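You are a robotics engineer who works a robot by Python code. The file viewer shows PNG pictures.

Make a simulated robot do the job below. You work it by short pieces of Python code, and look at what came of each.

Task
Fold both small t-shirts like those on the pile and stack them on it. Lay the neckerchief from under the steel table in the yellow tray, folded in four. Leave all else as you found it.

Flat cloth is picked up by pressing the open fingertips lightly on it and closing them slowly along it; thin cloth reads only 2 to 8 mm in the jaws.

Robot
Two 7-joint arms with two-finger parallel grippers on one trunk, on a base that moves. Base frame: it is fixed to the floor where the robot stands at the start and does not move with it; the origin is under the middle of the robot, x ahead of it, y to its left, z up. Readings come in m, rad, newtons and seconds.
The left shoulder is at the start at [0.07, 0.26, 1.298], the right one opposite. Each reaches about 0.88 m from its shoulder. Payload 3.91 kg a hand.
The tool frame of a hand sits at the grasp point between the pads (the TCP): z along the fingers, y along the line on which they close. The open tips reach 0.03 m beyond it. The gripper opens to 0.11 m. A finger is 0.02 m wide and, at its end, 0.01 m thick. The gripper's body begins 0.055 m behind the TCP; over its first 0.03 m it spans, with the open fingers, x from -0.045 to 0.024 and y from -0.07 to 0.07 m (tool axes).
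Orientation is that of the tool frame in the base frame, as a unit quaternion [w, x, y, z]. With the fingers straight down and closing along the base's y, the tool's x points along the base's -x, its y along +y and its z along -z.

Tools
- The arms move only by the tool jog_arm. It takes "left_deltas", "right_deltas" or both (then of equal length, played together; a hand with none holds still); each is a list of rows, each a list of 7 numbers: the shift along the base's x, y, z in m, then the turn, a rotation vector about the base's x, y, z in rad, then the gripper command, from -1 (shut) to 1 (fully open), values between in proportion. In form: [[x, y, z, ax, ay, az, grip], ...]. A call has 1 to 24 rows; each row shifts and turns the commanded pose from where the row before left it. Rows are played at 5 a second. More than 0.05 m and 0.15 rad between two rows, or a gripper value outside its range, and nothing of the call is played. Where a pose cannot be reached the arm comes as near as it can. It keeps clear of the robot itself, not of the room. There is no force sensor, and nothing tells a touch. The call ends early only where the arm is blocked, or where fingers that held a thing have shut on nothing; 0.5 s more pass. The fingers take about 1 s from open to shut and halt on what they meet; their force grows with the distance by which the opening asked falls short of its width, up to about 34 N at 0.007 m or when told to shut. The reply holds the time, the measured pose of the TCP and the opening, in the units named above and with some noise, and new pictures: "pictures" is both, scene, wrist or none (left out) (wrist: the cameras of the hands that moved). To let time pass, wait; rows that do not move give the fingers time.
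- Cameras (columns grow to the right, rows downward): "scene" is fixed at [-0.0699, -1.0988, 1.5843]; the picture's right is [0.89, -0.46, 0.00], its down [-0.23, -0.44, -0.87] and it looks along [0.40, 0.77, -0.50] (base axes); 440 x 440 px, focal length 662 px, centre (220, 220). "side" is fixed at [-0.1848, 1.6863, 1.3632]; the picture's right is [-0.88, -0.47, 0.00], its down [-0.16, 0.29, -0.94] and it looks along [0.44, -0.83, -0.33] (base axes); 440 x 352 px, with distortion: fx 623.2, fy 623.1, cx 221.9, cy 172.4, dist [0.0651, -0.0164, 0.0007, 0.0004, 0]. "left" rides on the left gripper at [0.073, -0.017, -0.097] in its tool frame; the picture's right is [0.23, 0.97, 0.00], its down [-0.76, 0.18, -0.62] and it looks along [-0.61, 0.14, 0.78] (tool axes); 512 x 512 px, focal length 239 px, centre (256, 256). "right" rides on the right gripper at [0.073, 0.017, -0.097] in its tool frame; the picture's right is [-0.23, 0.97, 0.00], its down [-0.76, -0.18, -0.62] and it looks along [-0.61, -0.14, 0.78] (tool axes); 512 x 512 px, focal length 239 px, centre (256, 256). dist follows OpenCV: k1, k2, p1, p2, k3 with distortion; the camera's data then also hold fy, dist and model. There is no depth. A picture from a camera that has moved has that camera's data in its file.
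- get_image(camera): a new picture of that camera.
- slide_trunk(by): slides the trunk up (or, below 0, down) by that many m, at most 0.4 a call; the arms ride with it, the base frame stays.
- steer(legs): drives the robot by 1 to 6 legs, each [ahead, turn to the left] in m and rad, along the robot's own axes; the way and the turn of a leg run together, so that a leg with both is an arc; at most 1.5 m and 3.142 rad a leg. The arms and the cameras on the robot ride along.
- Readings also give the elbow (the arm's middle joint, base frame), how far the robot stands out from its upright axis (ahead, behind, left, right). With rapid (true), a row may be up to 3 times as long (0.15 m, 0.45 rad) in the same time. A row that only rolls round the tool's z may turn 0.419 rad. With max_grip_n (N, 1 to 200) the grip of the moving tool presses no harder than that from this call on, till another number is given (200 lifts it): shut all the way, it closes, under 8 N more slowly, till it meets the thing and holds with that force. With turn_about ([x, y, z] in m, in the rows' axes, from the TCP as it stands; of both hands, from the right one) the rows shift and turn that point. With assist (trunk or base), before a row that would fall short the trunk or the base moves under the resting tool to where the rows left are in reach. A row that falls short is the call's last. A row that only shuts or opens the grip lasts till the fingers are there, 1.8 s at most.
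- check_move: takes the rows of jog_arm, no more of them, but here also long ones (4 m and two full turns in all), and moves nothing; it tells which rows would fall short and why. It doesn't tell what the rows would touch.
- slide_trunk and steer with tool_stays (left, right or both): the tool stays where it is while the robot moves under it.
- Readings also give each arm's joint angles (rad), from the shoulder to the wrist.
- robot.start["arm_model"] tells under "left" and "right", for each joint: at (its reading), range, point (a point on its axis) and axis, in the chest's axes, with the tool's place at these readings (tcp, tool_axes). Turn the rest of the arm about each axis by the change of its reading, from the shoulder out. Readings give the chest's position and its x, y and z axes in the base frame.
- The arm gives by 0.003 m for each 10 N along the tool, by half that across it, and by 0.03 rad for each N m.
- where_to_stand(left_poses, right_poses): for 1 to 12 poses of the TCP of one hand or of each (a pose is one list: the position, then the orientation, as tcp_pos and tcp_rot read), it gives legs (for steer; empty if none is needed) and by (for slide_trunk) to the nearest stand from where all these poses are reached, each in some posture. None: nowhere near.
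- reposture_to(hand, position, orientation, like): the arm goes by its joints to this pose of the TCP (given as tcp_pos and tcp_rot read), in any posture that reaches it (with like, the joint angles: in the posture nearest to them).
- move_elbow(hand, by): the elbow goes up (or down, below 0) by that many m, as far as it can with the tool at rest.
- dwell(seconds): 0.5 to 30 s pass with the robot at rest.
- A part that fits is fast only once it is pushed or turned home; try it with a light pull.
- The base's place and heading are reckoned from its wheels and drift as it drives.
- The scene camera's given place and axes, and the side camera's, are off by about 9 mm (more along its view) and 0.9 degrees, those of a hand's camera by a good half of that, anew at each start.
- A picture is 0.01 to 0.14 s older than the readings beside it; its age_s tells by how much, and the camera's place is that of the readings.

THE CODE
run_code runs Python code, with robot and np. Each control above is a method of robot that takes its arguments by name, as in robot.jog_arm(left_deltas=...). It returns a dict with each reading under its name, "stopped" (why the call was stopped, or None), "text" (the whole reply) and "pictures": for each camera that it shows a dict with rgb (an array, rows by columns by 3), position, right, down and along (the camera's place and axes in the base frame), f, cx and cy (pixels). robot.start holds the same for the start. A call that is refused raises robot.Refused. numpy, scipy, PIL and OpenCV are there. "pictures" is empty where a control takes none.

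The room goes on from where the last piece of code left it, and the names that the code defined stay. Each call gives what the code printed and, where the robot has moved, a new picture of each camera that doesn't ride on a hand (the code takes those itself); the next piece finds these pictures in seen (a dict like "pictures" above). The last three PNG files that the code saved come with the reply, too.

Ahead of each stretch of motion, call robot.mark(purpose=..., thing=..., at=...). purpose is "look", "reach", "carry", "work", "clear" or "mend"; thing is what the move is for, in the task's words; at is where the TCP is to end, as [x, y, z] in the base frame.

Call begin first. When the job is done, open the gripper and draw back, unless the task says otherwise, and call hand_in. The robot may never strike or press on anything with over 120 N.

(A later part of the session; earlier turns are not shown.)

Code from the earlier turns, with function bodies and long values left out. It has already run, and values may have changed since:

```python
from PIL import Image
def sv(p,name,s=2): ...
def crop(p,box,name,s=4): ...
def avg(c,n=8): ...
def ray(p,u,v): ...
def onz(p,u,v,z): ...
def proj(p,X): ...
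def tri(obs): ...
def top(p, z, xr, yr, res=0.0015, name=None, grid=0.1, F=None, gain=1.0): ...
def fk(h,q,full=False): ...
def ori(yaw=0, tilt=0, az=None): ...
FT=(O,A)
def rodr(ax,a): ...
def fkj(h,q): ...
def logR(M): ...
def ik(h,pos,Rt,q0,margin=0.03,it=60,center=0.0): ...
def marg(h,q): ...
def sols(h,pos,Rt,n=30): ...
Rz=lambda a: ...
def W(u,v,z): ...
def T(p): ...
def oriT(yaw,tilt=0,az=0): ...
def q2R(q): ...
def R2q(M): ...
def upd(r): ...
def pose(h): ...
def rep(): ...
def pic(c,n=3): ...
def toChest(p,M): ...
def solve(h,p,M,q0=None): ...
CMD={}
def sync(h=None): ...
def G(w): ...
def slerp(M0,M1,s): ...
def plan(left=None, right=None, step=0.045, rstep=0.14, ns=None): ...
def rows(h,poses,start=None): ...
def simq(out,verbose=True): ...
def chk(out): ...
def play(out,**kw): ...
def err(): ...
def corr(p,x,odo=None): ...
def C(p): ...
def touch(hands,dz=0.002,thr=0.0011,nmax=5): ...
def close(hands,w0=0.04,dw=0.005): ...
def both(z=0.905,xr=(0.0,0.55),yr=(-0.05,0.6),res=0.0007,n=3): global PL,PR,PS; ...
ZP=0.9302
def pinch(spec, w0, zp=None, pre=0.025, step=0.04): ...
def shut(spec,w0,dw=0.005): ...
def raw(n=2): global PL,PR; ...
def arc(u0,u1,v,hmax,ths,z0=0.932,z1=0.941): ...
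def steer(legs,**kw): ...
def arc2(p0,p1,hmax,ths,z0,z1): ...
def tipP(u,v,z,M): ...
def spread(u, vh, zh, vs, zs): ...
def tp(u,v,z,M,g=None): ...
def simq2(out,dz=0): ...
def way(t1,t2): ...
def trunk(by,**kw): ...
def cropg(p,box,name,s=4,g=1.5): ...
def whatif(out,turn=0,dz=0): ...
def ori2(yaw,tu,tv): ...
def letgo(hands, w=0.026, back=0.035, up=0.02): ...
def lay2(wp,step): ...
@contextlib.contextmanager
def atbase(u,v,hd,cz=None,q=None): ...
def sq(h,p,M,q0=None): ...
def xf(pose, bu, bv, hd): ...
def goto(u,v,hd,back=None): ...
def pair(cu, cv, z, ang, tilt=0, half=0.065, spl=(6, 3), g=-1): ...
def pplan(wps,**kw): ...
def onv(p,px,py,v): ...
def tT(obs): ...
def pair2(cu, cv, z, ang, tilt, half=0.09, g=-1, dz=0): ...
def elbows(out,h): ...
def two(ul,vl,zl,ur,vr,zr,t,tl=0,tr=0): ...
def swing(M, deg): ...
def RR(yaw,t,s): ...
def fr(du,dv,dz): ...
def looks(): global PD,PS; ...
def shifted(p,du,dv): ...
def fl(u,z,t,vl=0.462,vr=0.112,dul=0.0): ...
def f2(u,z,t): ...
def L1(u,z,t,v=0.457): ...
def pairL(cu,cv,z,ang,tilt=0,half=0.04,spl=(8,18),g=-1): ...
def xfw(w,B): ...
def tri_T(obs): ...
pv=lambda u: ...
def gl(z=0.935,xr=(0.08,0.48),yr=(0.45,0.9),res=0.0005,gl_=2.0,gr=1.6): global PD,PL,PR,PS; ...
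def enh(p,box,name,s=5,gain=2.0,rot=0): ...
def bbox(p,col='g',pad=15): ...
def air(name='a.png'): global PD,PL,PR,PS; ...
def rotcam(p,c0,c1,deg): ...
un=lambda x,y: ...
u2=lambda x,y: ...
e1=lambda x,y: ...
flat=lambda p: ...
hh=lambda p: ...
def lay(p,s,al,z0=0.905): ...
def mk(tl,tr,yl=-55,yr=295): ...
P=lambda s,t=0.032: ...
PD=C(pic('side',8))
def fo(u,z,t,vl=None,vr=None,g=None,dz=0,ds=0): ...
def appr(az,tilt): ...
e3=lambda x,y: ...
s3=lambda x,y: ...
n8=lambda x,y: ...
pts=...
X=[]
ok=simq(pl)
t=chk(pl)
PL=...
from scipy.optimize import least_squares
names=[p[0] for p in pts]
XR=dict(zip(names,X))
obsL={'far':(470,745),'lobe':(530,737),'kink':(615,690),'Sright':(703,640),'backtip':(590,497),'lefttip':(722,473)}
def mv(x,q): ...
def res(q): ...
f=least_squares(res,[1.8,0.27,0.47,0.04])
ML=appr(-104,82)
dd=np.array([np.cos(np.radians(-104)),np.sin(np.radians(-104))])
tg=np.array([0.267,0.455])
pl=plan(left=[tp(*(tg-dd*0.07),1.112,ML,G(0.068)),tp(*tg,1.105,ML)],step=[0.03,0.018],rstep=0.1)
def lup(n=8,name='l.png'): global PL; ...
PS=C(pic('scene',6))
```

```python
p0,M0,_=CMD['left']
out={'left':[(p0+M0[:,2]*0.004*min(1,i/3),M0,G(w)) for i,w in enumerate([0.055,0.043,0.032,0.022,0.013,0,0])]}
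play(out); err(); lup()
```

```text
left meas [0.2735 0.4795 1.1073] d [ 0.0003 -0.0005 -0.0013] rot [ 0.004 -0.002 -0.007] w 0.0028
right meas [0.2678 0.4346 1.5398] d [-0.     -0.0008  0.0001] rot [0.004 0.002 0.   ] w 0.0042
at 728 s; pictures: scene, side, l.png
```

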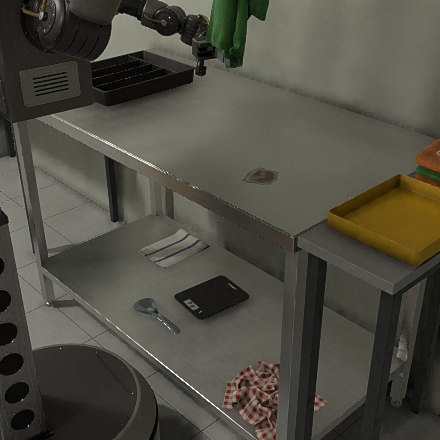

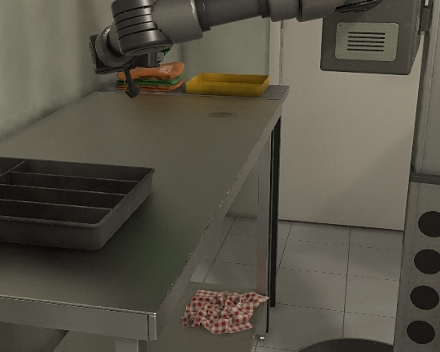

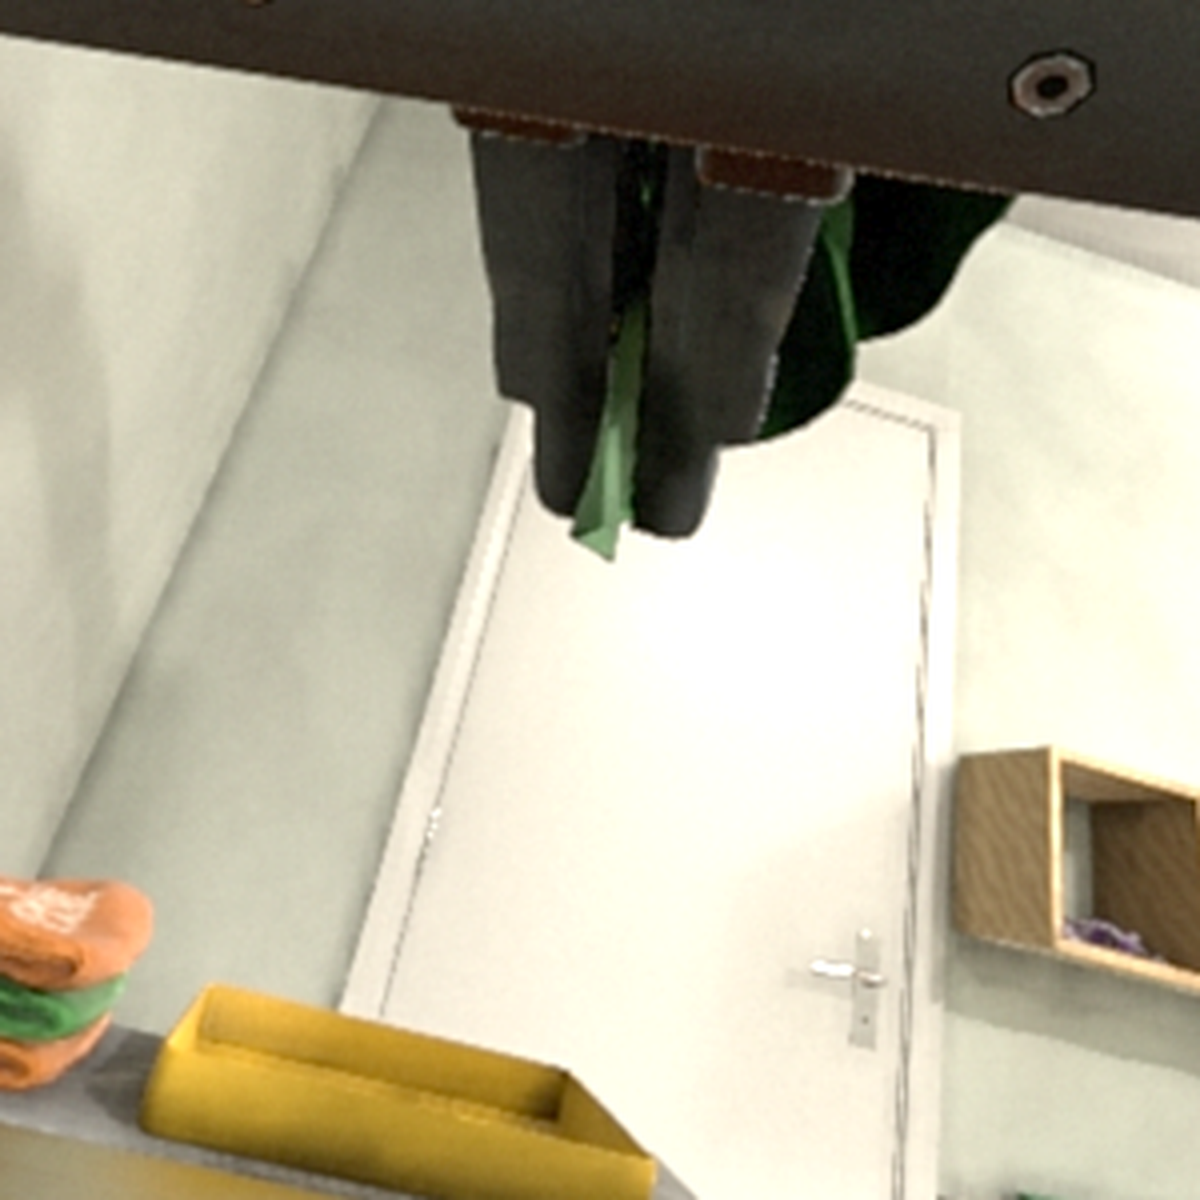

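```python
Mr=ori2(92,16,0); Ml=ori2(-90,16,-24); Mr0=CMD['right'][1]; Ml0=CMD['left'][1]
wl=[];wr=[]
for s in np.linspace(0,1,7)[1:]:
    ph=np.radians(-88+88*s); m=np.array([0.278,0.445,1.312])*(1-s)+np.array([0.11,0.55,1.235])*s; d=0.205*np.array([-0.058*(1-s),np.cos(ph),np.sin(ph)])
    wl.append(tp(*(m+d),slerp(Ml0,Ml,s))); wr.append(tp(*(m-d),slerp(Mr0,Mr,s)))
pl=plan(left=wl,right=wr,step=0.032,rstep=0.1); assert simq(pl); t=chk(pl); assert 'every' in t
robot.mark(purpose="mend",thing="green t-shirt",at=[float(x) for x in wl[-1][0]])
play(pl); err(); robot.dwell(seconds=0.7); air()
def sd(bs=(90,0,310,200),bd=(130,0,300,200)):
    im=Image.new('RGB',(1560,800)); a=Image.fromarray(np.clip(PS['rgb']*2.0,0,255).astype(np.uint8)).crop(bs); a=a.resize((a.width*4,a.height*4),Image.LANCZOS); b=Image.fromarray(np.clip(PD['rgb']*1.6,0,255).astype(np.uint8)).crop(bd); b=b.resize((b.width*4,b.height*4),Image.LANCZOS); im.paste(a,(0,0)); im.paste(b,(a.width,0)); im.save('sd2.png')
sd(); raw()
```

```text
left 17 rows; max err 0.0000 min margin 0.02 bad [] q end [ 2.35  1.06 -1.72  2.49 -1.14  0.35  1.72]
right 17 rows; max err 0.0000 min margin 0.24 bad [] q end [ 2.46  0.46 -1.94  2.27 -1.13  0.36  1.67]
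check: every row is in reach
left meas [0.1025 0.7658 1.2598] d [ 0.0006 -0.0013 -0.0015] rot [ 0.002  0.002 -0.006] w 0.0028
right meas [0.1014 0.3447 1.2641] d [-0.0003 -0.0003  0.0003] rot [0.001 0.005 0.001] w 0.0039
at 734 s; pictures: scene, side, r.png, sd2.png, lr.png
```

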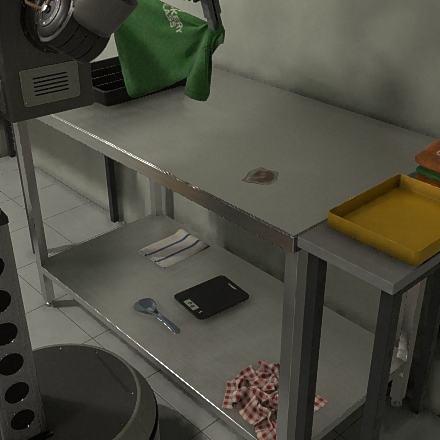

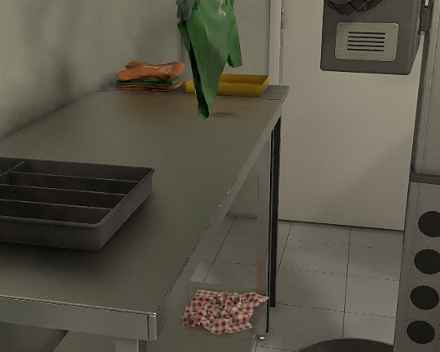

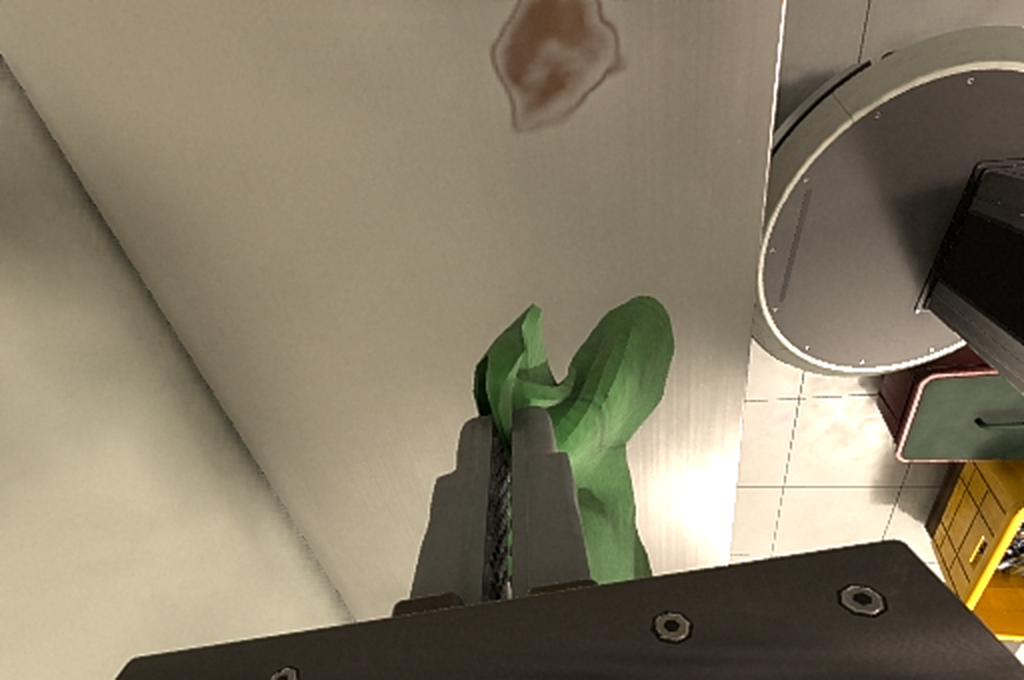

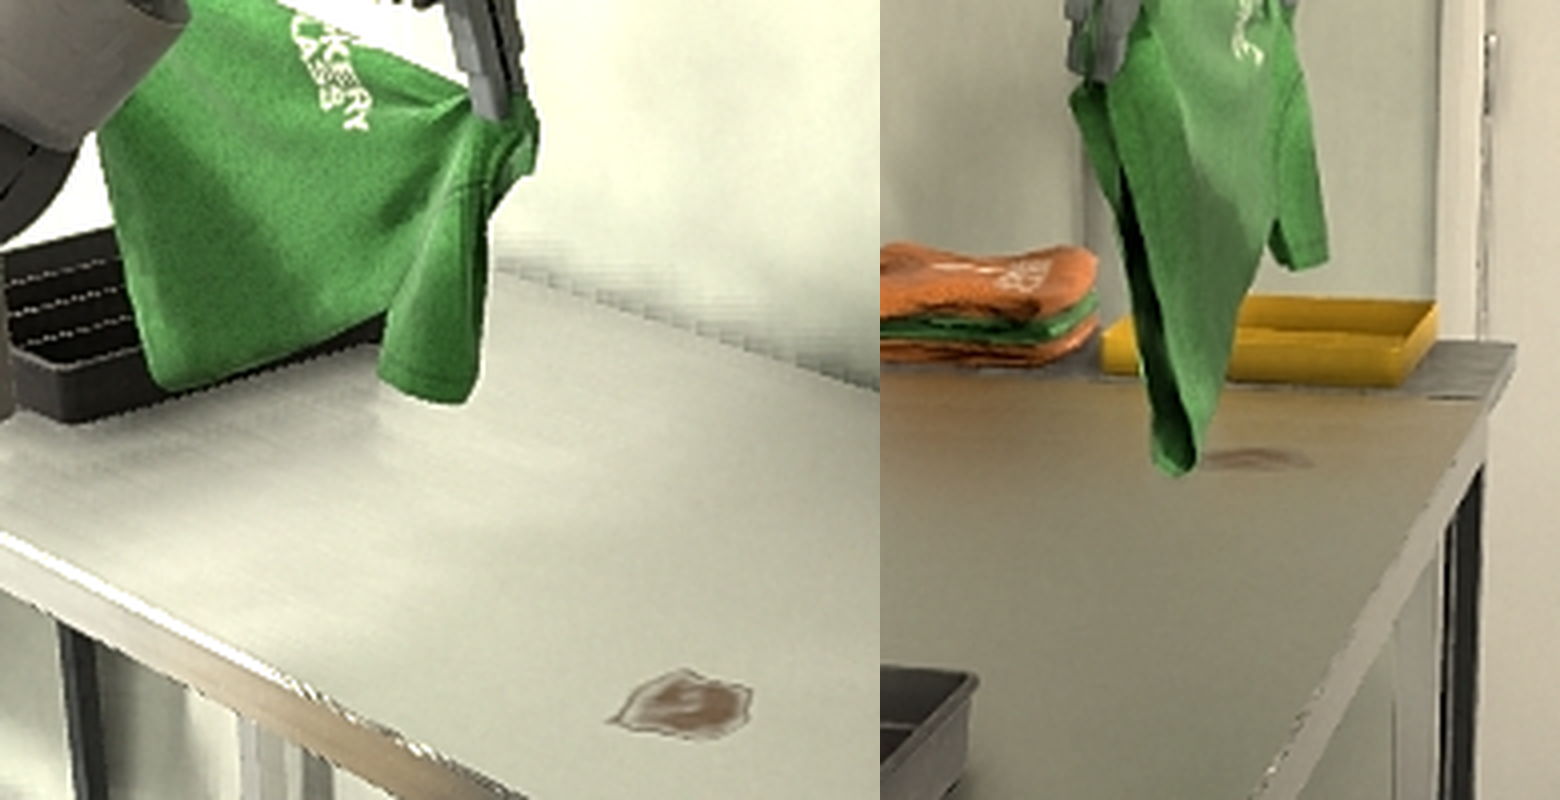

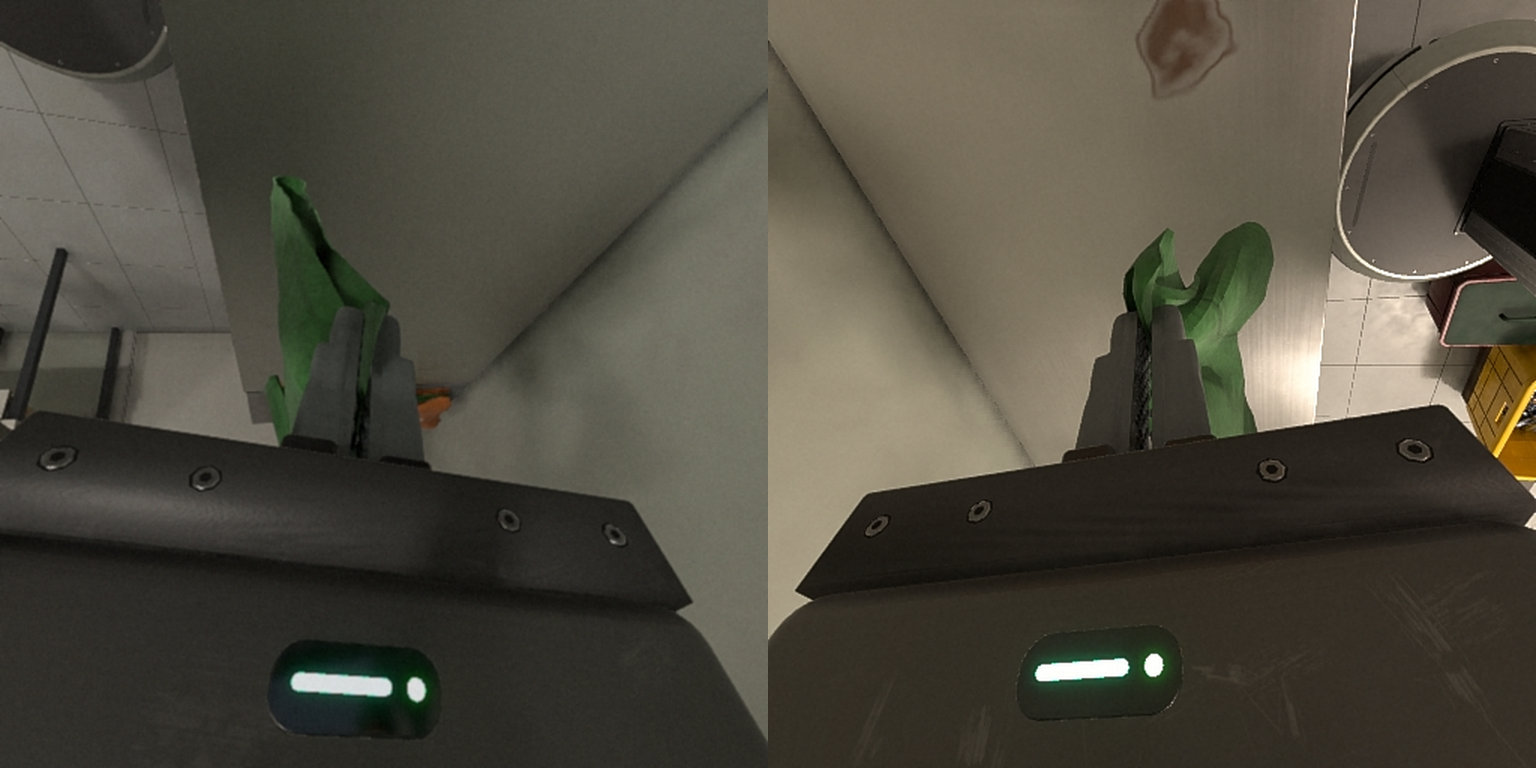

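```python
print('corner',tT([(PS,132.5,97),(PD,205,118.75)]))
L=[(0.085,1.168),(0.15,1.118),(0.232,1.048),(0.292,0.982),(0.325,0.935),(0.338,0.916)]
wl=[];wr=[]
for i,(u,z) in enumerate(L):
    s=i/(len(L)-1)
    wl.append(tp(u,0.757,z,ori2(-90-24*s,14-10*s,-24+20*s))); wr.append(tp(u,0.345,z,ori2(92+24*s,14-10*s,0)))
pl=plan(left=wl,right=wr,step=0.028,rstep=0.1); assert simq(pl); t=chk(pl); assert 'every' in t
robot.mark(purpose="mend",thing="green t-shirt",at=[float(x) for x in wl[-1][0]])
play(pl); err(); both(0.906,(-0.02,0.5),(0.25,0.87),0.0006); PD=C(pic('side',8)); crop({'rgb':np.clip(PD['rgb']*1.9,0,255).astype(np.uint8)},(60,90,260,190),'d.png',6)
```

```text
corner (array([0.093, 0.654, 0.997]), [0.0012, 0.0012])
left 19 rows; max err 0.0240 min margin 0.02 bad [0, 1, 2, 3] q end [ 1.56  0.47 -1.97  1.25 -1.08  0.1   0.5 ]
right 19 rows; max err 0.0000 min margin 0.10 bad [] q end [ 1.54  0.06 -2.06  0.83 -1.12  0.25  0.3 ]
Traceback (most recent call last):
  File "code227", line 7, in <module>
    pl=plan(left=wl,right=wr,step=0.028,rstep=0.1); assert simq(pl); t=chk(pl); assert 'every' in t
                                                           ~~~~^^^^
AssertionError
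at 734 s; pictures: none, as the robot has not moved
```

```python
L=[(0.118,1.15),(0.18,1.10),(0.25,1.038),(0.302,0.978),(0.333,0.935),(0.346,0.916)]
wl=[];wr=[]
for i,(u,z) in enumerate(L):
    s=i/(len(L)-1)
    wl.append(tp(u,0.757,z,ori2(-90-24*s,6,-20+17*s))); wr.append(tp(u,0.345,z,ori2(92+24*s,7,0)))
pl=plan(left=wl,right=wr,step=0.028,rstep=0.1); assert simq(pl); t=chk(pl); assert 'every' in t
robot.mark(purpose="mend",thing="green t-shirt",at=[float(x) for x in wl[-1][0]])
play(pl); err(); both(0.906,(-0.02,0.5),(0.25,0.87),0.0006); PD=C(pic('side',8)); crop({'rgb':np.clip(PD['rgb']*1.9,0,255).astype(np.uint8)},(60,90,260,190),'d.png',6)
```

```text
left 18 rows; max err 0.0000 min margin 0.04 bad [] q end [ 1.56  0.46 -1.97  1.25 -1.08  0.06  0.5 ]
right 18 rows; max err 0.0000 min margin 0.25 bad [] q end [ 1.53  0.09 -2.01  0.87 -1.11  0.16  0.3 ]
check: every row is in reach
left meas [0.3429 0.7575 0.9447] d [ 0.     -0.001  -0.0011] rot [ 0.001  0.006 -0.005] w 0.0028
right meas [0.3424 0.3443 0.9456] d [ 0.     -0.0007 -0.0002] rot [0.005 0.006 0.003] w 0.0039
at 738 s; pictures: scene, side, r.png, s.png, d.png
```

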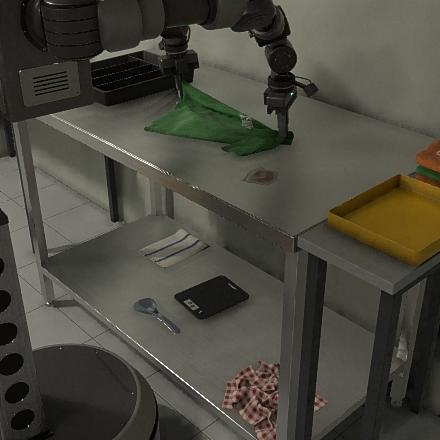

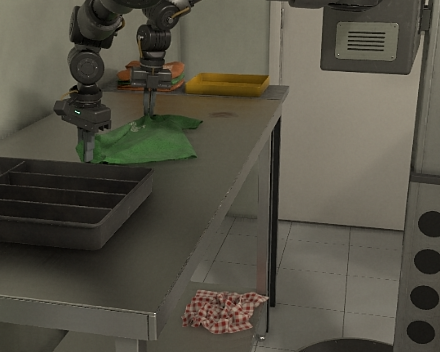

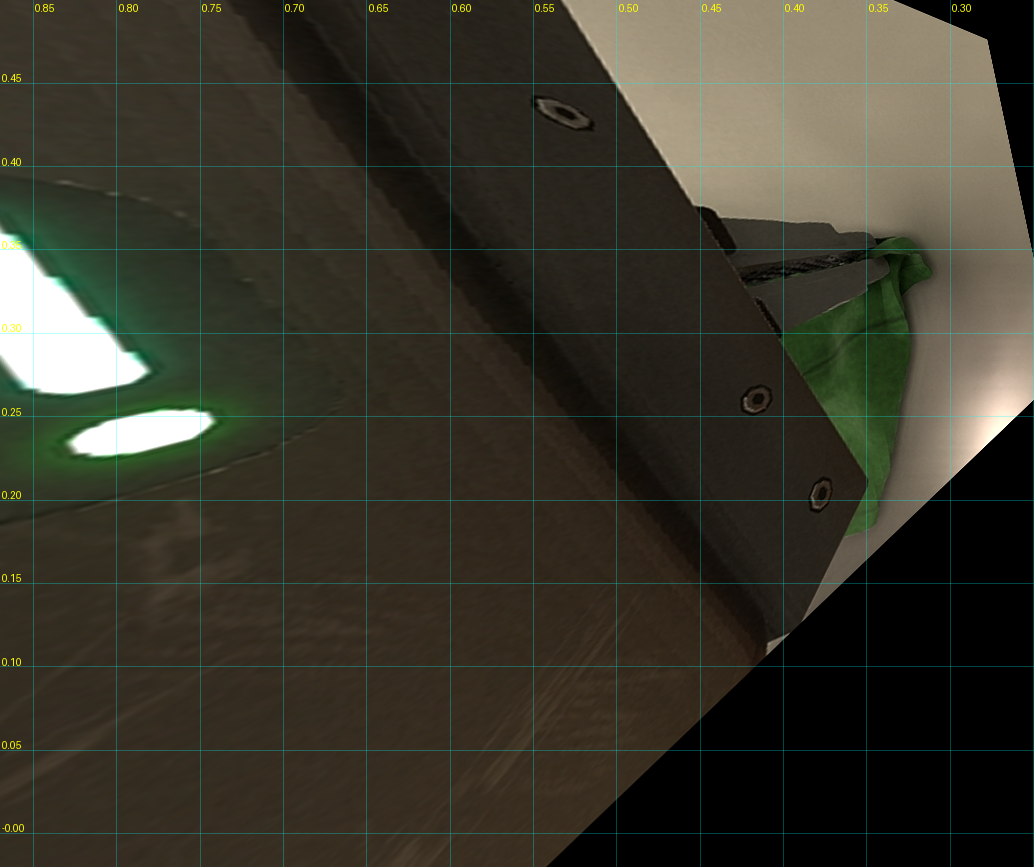

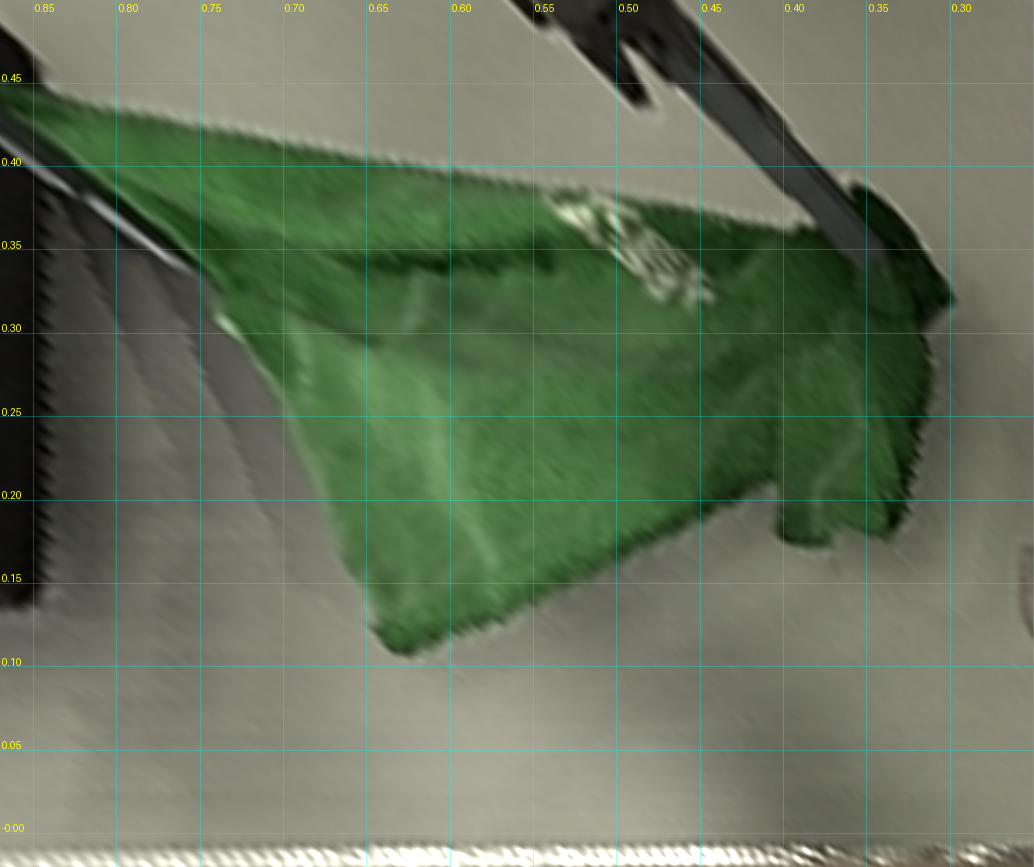

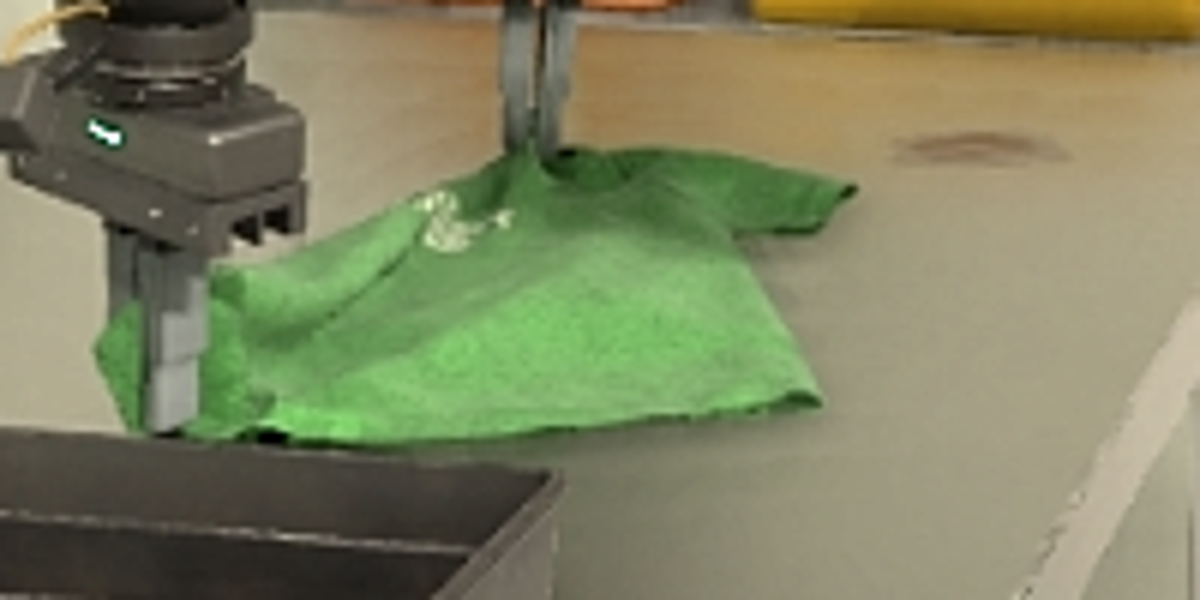

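```python
robot.mark(purpose="reach",thing="green t-shirt",at=[float(x) for x in W(0.2,0.645,0.93)])
pl=plan(left=[(None,None,G(0.03)),(None,None,None),tp(0.346,0.765,0.985,ori2(-108,4,0)),(W(0.2,0.65,1.03),oriT(-66),G(0.05))],ns=[1,1,2,4],step=0.04); assert simq(pl); play(pl); err()
PL=C(pic('left',8)); top(PL,0.906,(0.05,0.42),(0.45,0.82),res=0.0004,F=FT,grid=0.05,name='l.png',gain=2.0)
PD=C(pic('side',8)); crop({'rgb':np.clip(PD['rgb']*1.9,0,255).astype(np.uint8)},(60,90,260,190),'d.png',6)
```

```text
left 10 rows; max err 0.0000 min margin 0.32 bad [] q end [ 1.84  0.31 -2.08  1.84 -1.1   0.14  2.02]
left meas [0.2006 0.6494 1.0281] d [ 0.0006 -0.0006 -0.0019] rot [-0.004  0.002 -0.002] w 0.0498
right meas [0.3424 0.3449 0.9457] d [ 0.0001 -0.0001 -0.0001] rot [0.003 0.006 0.002] w 0.0039
at 742 s; pictures: scene, side, l.png, d.png
```

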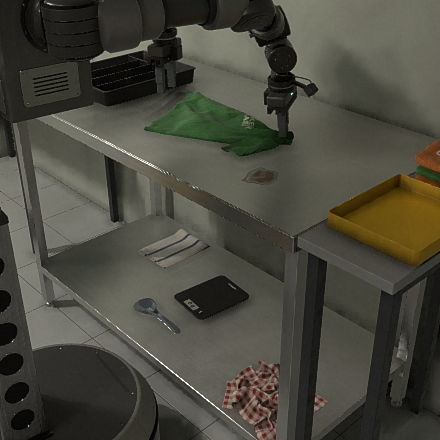

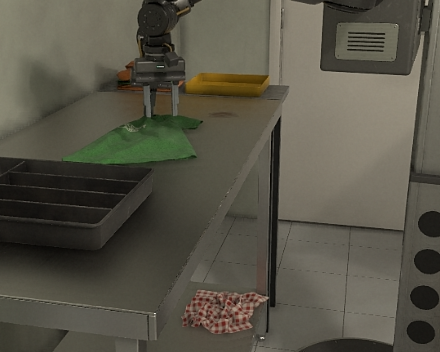

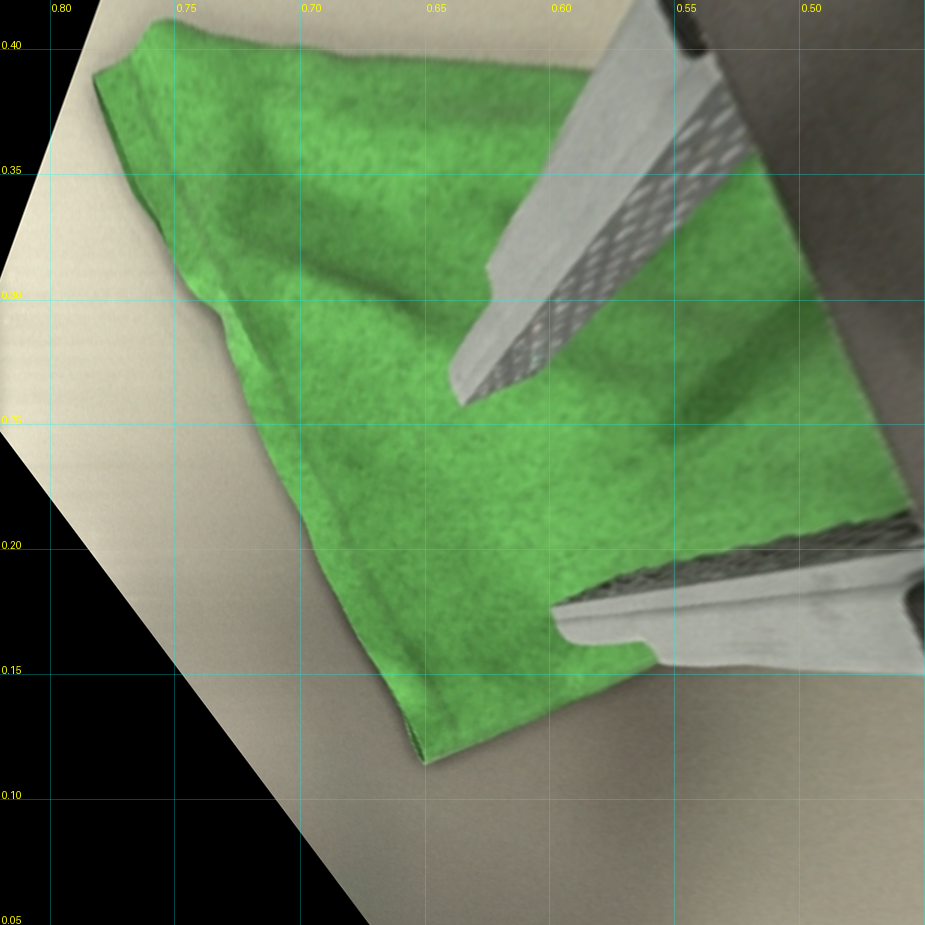

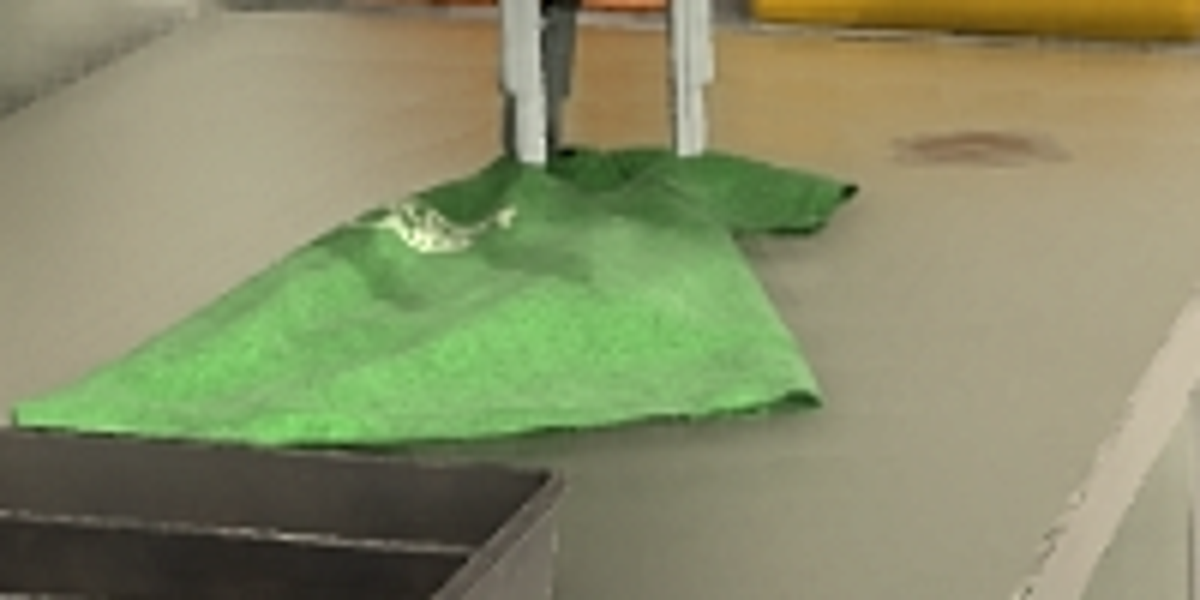

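```python
Rl=oriT(-64); spec={'left':((0.2025,0.6505),Rl,(0,0))}
pinch(spec,0.052); PL=C(pic('left',3)); Image.fromarray(np.clip(PL['rgb']*2.0,0,255).astype(np.uint8)).crop((60,100,460,320)).resize((1400,770),Image.LANCZOS).save('l0.png')
dz=pose('left')[0][2]-ZP; print(dz)
if dz<0.003:
    shut(spec,0.052); PL=C(pic('left',4)); Image.fromarray(np.clip(PL['rgb']*2.0,0,255).astype(np.uint8)).crop((60,100,460,320)).resize((1400,770),Image.LANCZOS).save('l.png')
    PD=C(pic('side',8)); crop({'rgb':np.clip(PD['rgb']*1.9,0,255).astype(np.uint8)},(110,115,220,180),'d.png',10)
```

```text
left 6 rows; max err 0.0000 min margin 0.36 bad [] q end [ 1.59  0.3  -2.05  1.69 -1.1  -0.04  1.94]
left meas [0.2026 0.6492 0.9322] d [ 0.0001 -0.0013  0.002 ] rot [-0.002  0.001 -0.003] w 0.0498
right meas [0.3415 0.3442 0.946 ] d [-0.0008 -0.0008  0.0002] rot [0.007 0.006 0.001] w 0.0039
0.0020000000000000018
left meas [0.2023 0.6486 0.9322] d [-0.0002 -0.0019  0.002 ] rot [-0.002 -0.004 -0.001] w 0.0042
right meas [0.3415 0.3441 0.9463] d [-0.0009 -0.0009  0.0005] rot [0.007 0.006 0.001] w 0.0039
at 752 s; pictures: scene, side, l0.png, l.png, d.png
```

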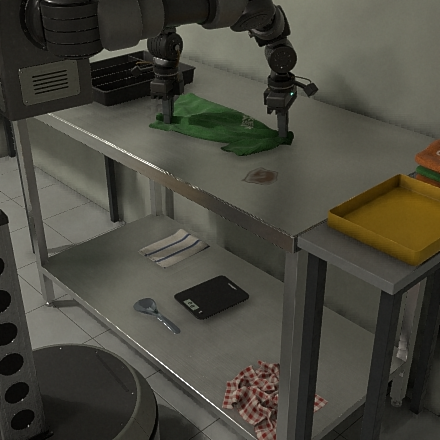

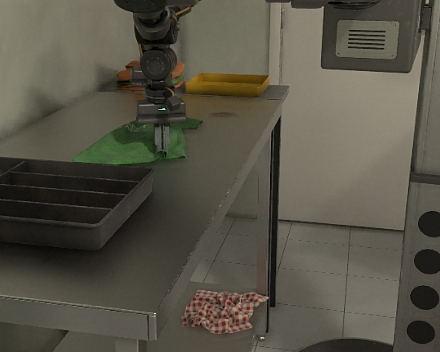

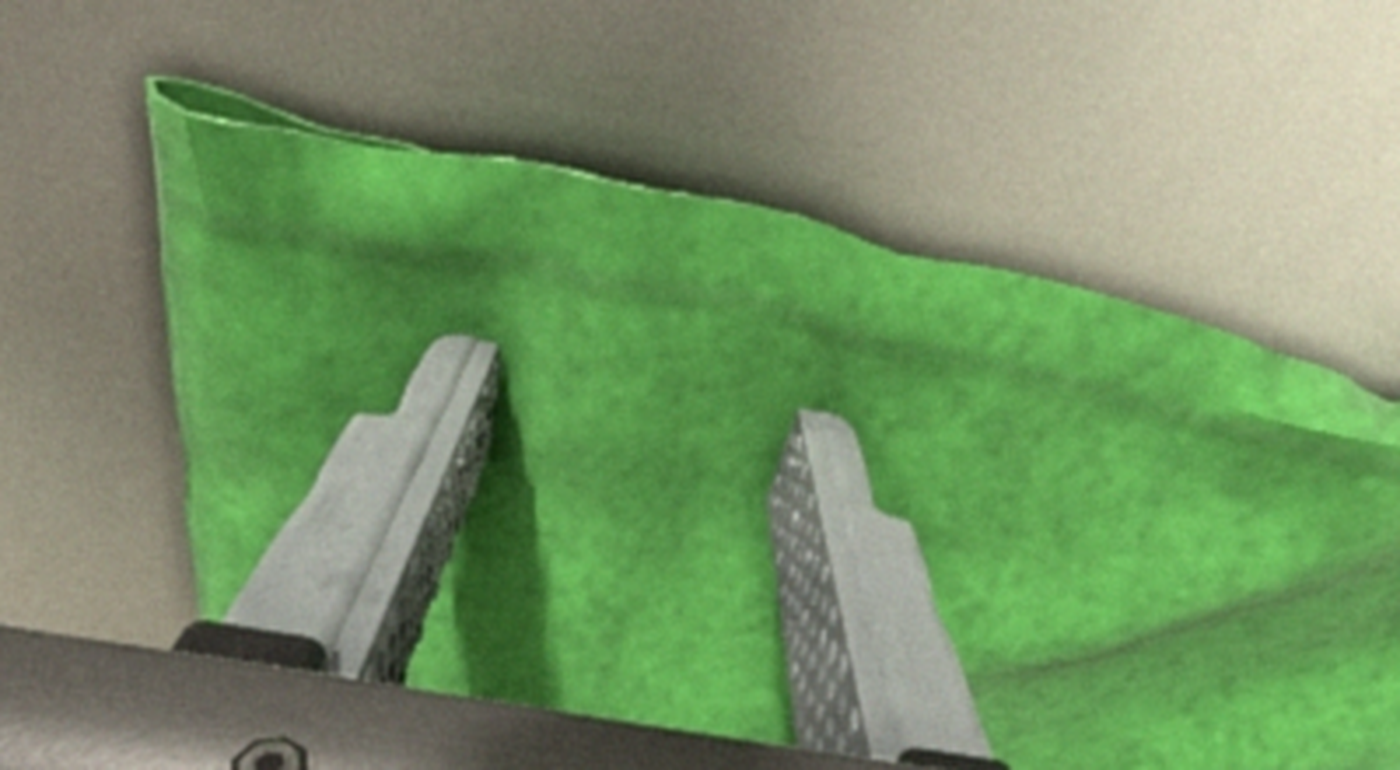

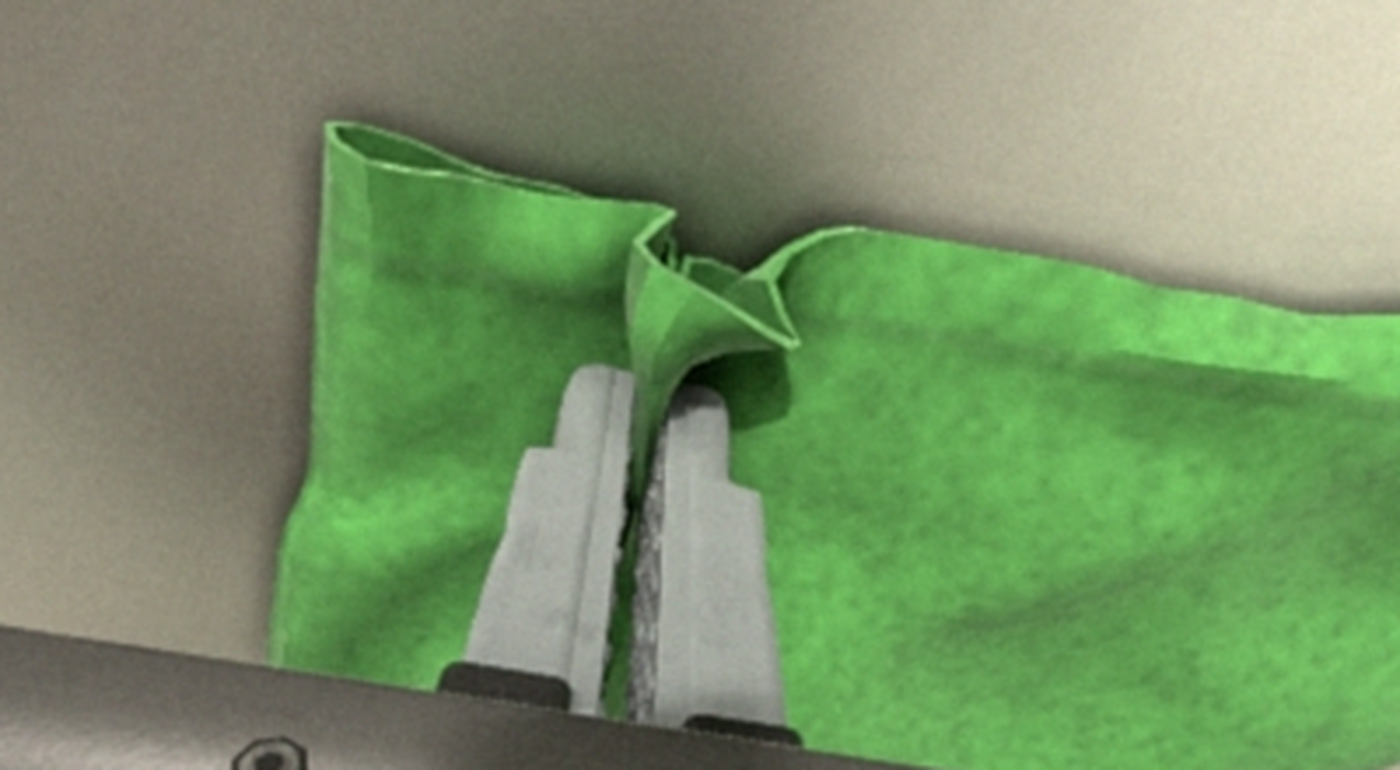

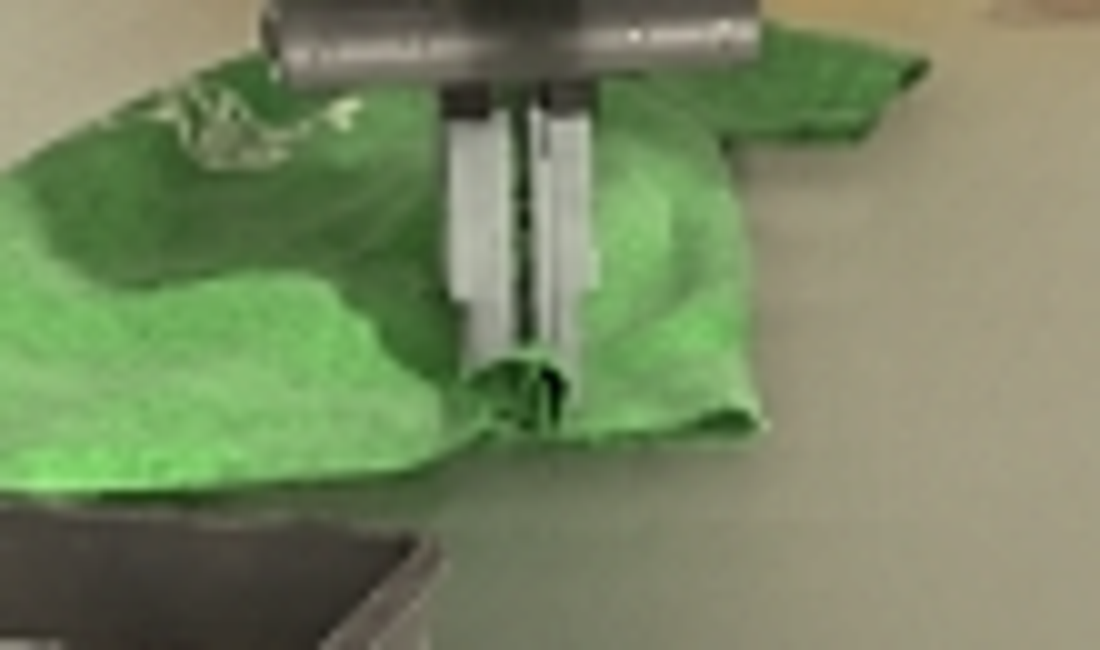

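```python
VL,VR=0.719,0.371
w=[{'left':tp(0.215,0.662,0.985,oriT(-67)),'right':tp(0.345,0.346,0.99,ori2(112,6,0))},
   {'left':tp(0.29,0.70,1.11,ori2(-79,10,0)),'right':tp(0.355,0.36,1.11,ori2(101,12,0))},
   fo(0.41,1.255,33)]
pl=pplan(w,step=0.03,rstep=0.1); assert simq(pl); chk(pl)
robot.mark(purpose="work",thing="green t-shirt",at=[float(x) for x in w[-1]['right'][0]])
play(pl); err(); robot.dwell(seconds=0.5); air(); sd((160,0,380,200),(20,0,190,200)); raw()
```

```text
left 14 rows; max err 0.0000 min margin 0.33 bad [] q end [ 2.2   0.39 -2.08  1.46 -1.14  0.08  1.16]
right 14 rows; max err 0.0000 min margin 0.33 bad [] q end [ 2.11  0.14 -2.    1.17 -1.11  0.15  0.99]
check: every row is in reach
left meas [0.3935 0.7191 1.2787] d [-0.0002  0.0001 -0.0015] rot [ 0.004  0.008 -0.003] w 0.0039
right meas [0.3942 0.3707 1.2805] d [ 0.0005 -0.0003  0.0003] rot [0.005 0.001 0.001] w 0.0039
at 757 s; pictures: scene, side, r.png, sd2.png, lr.png
```

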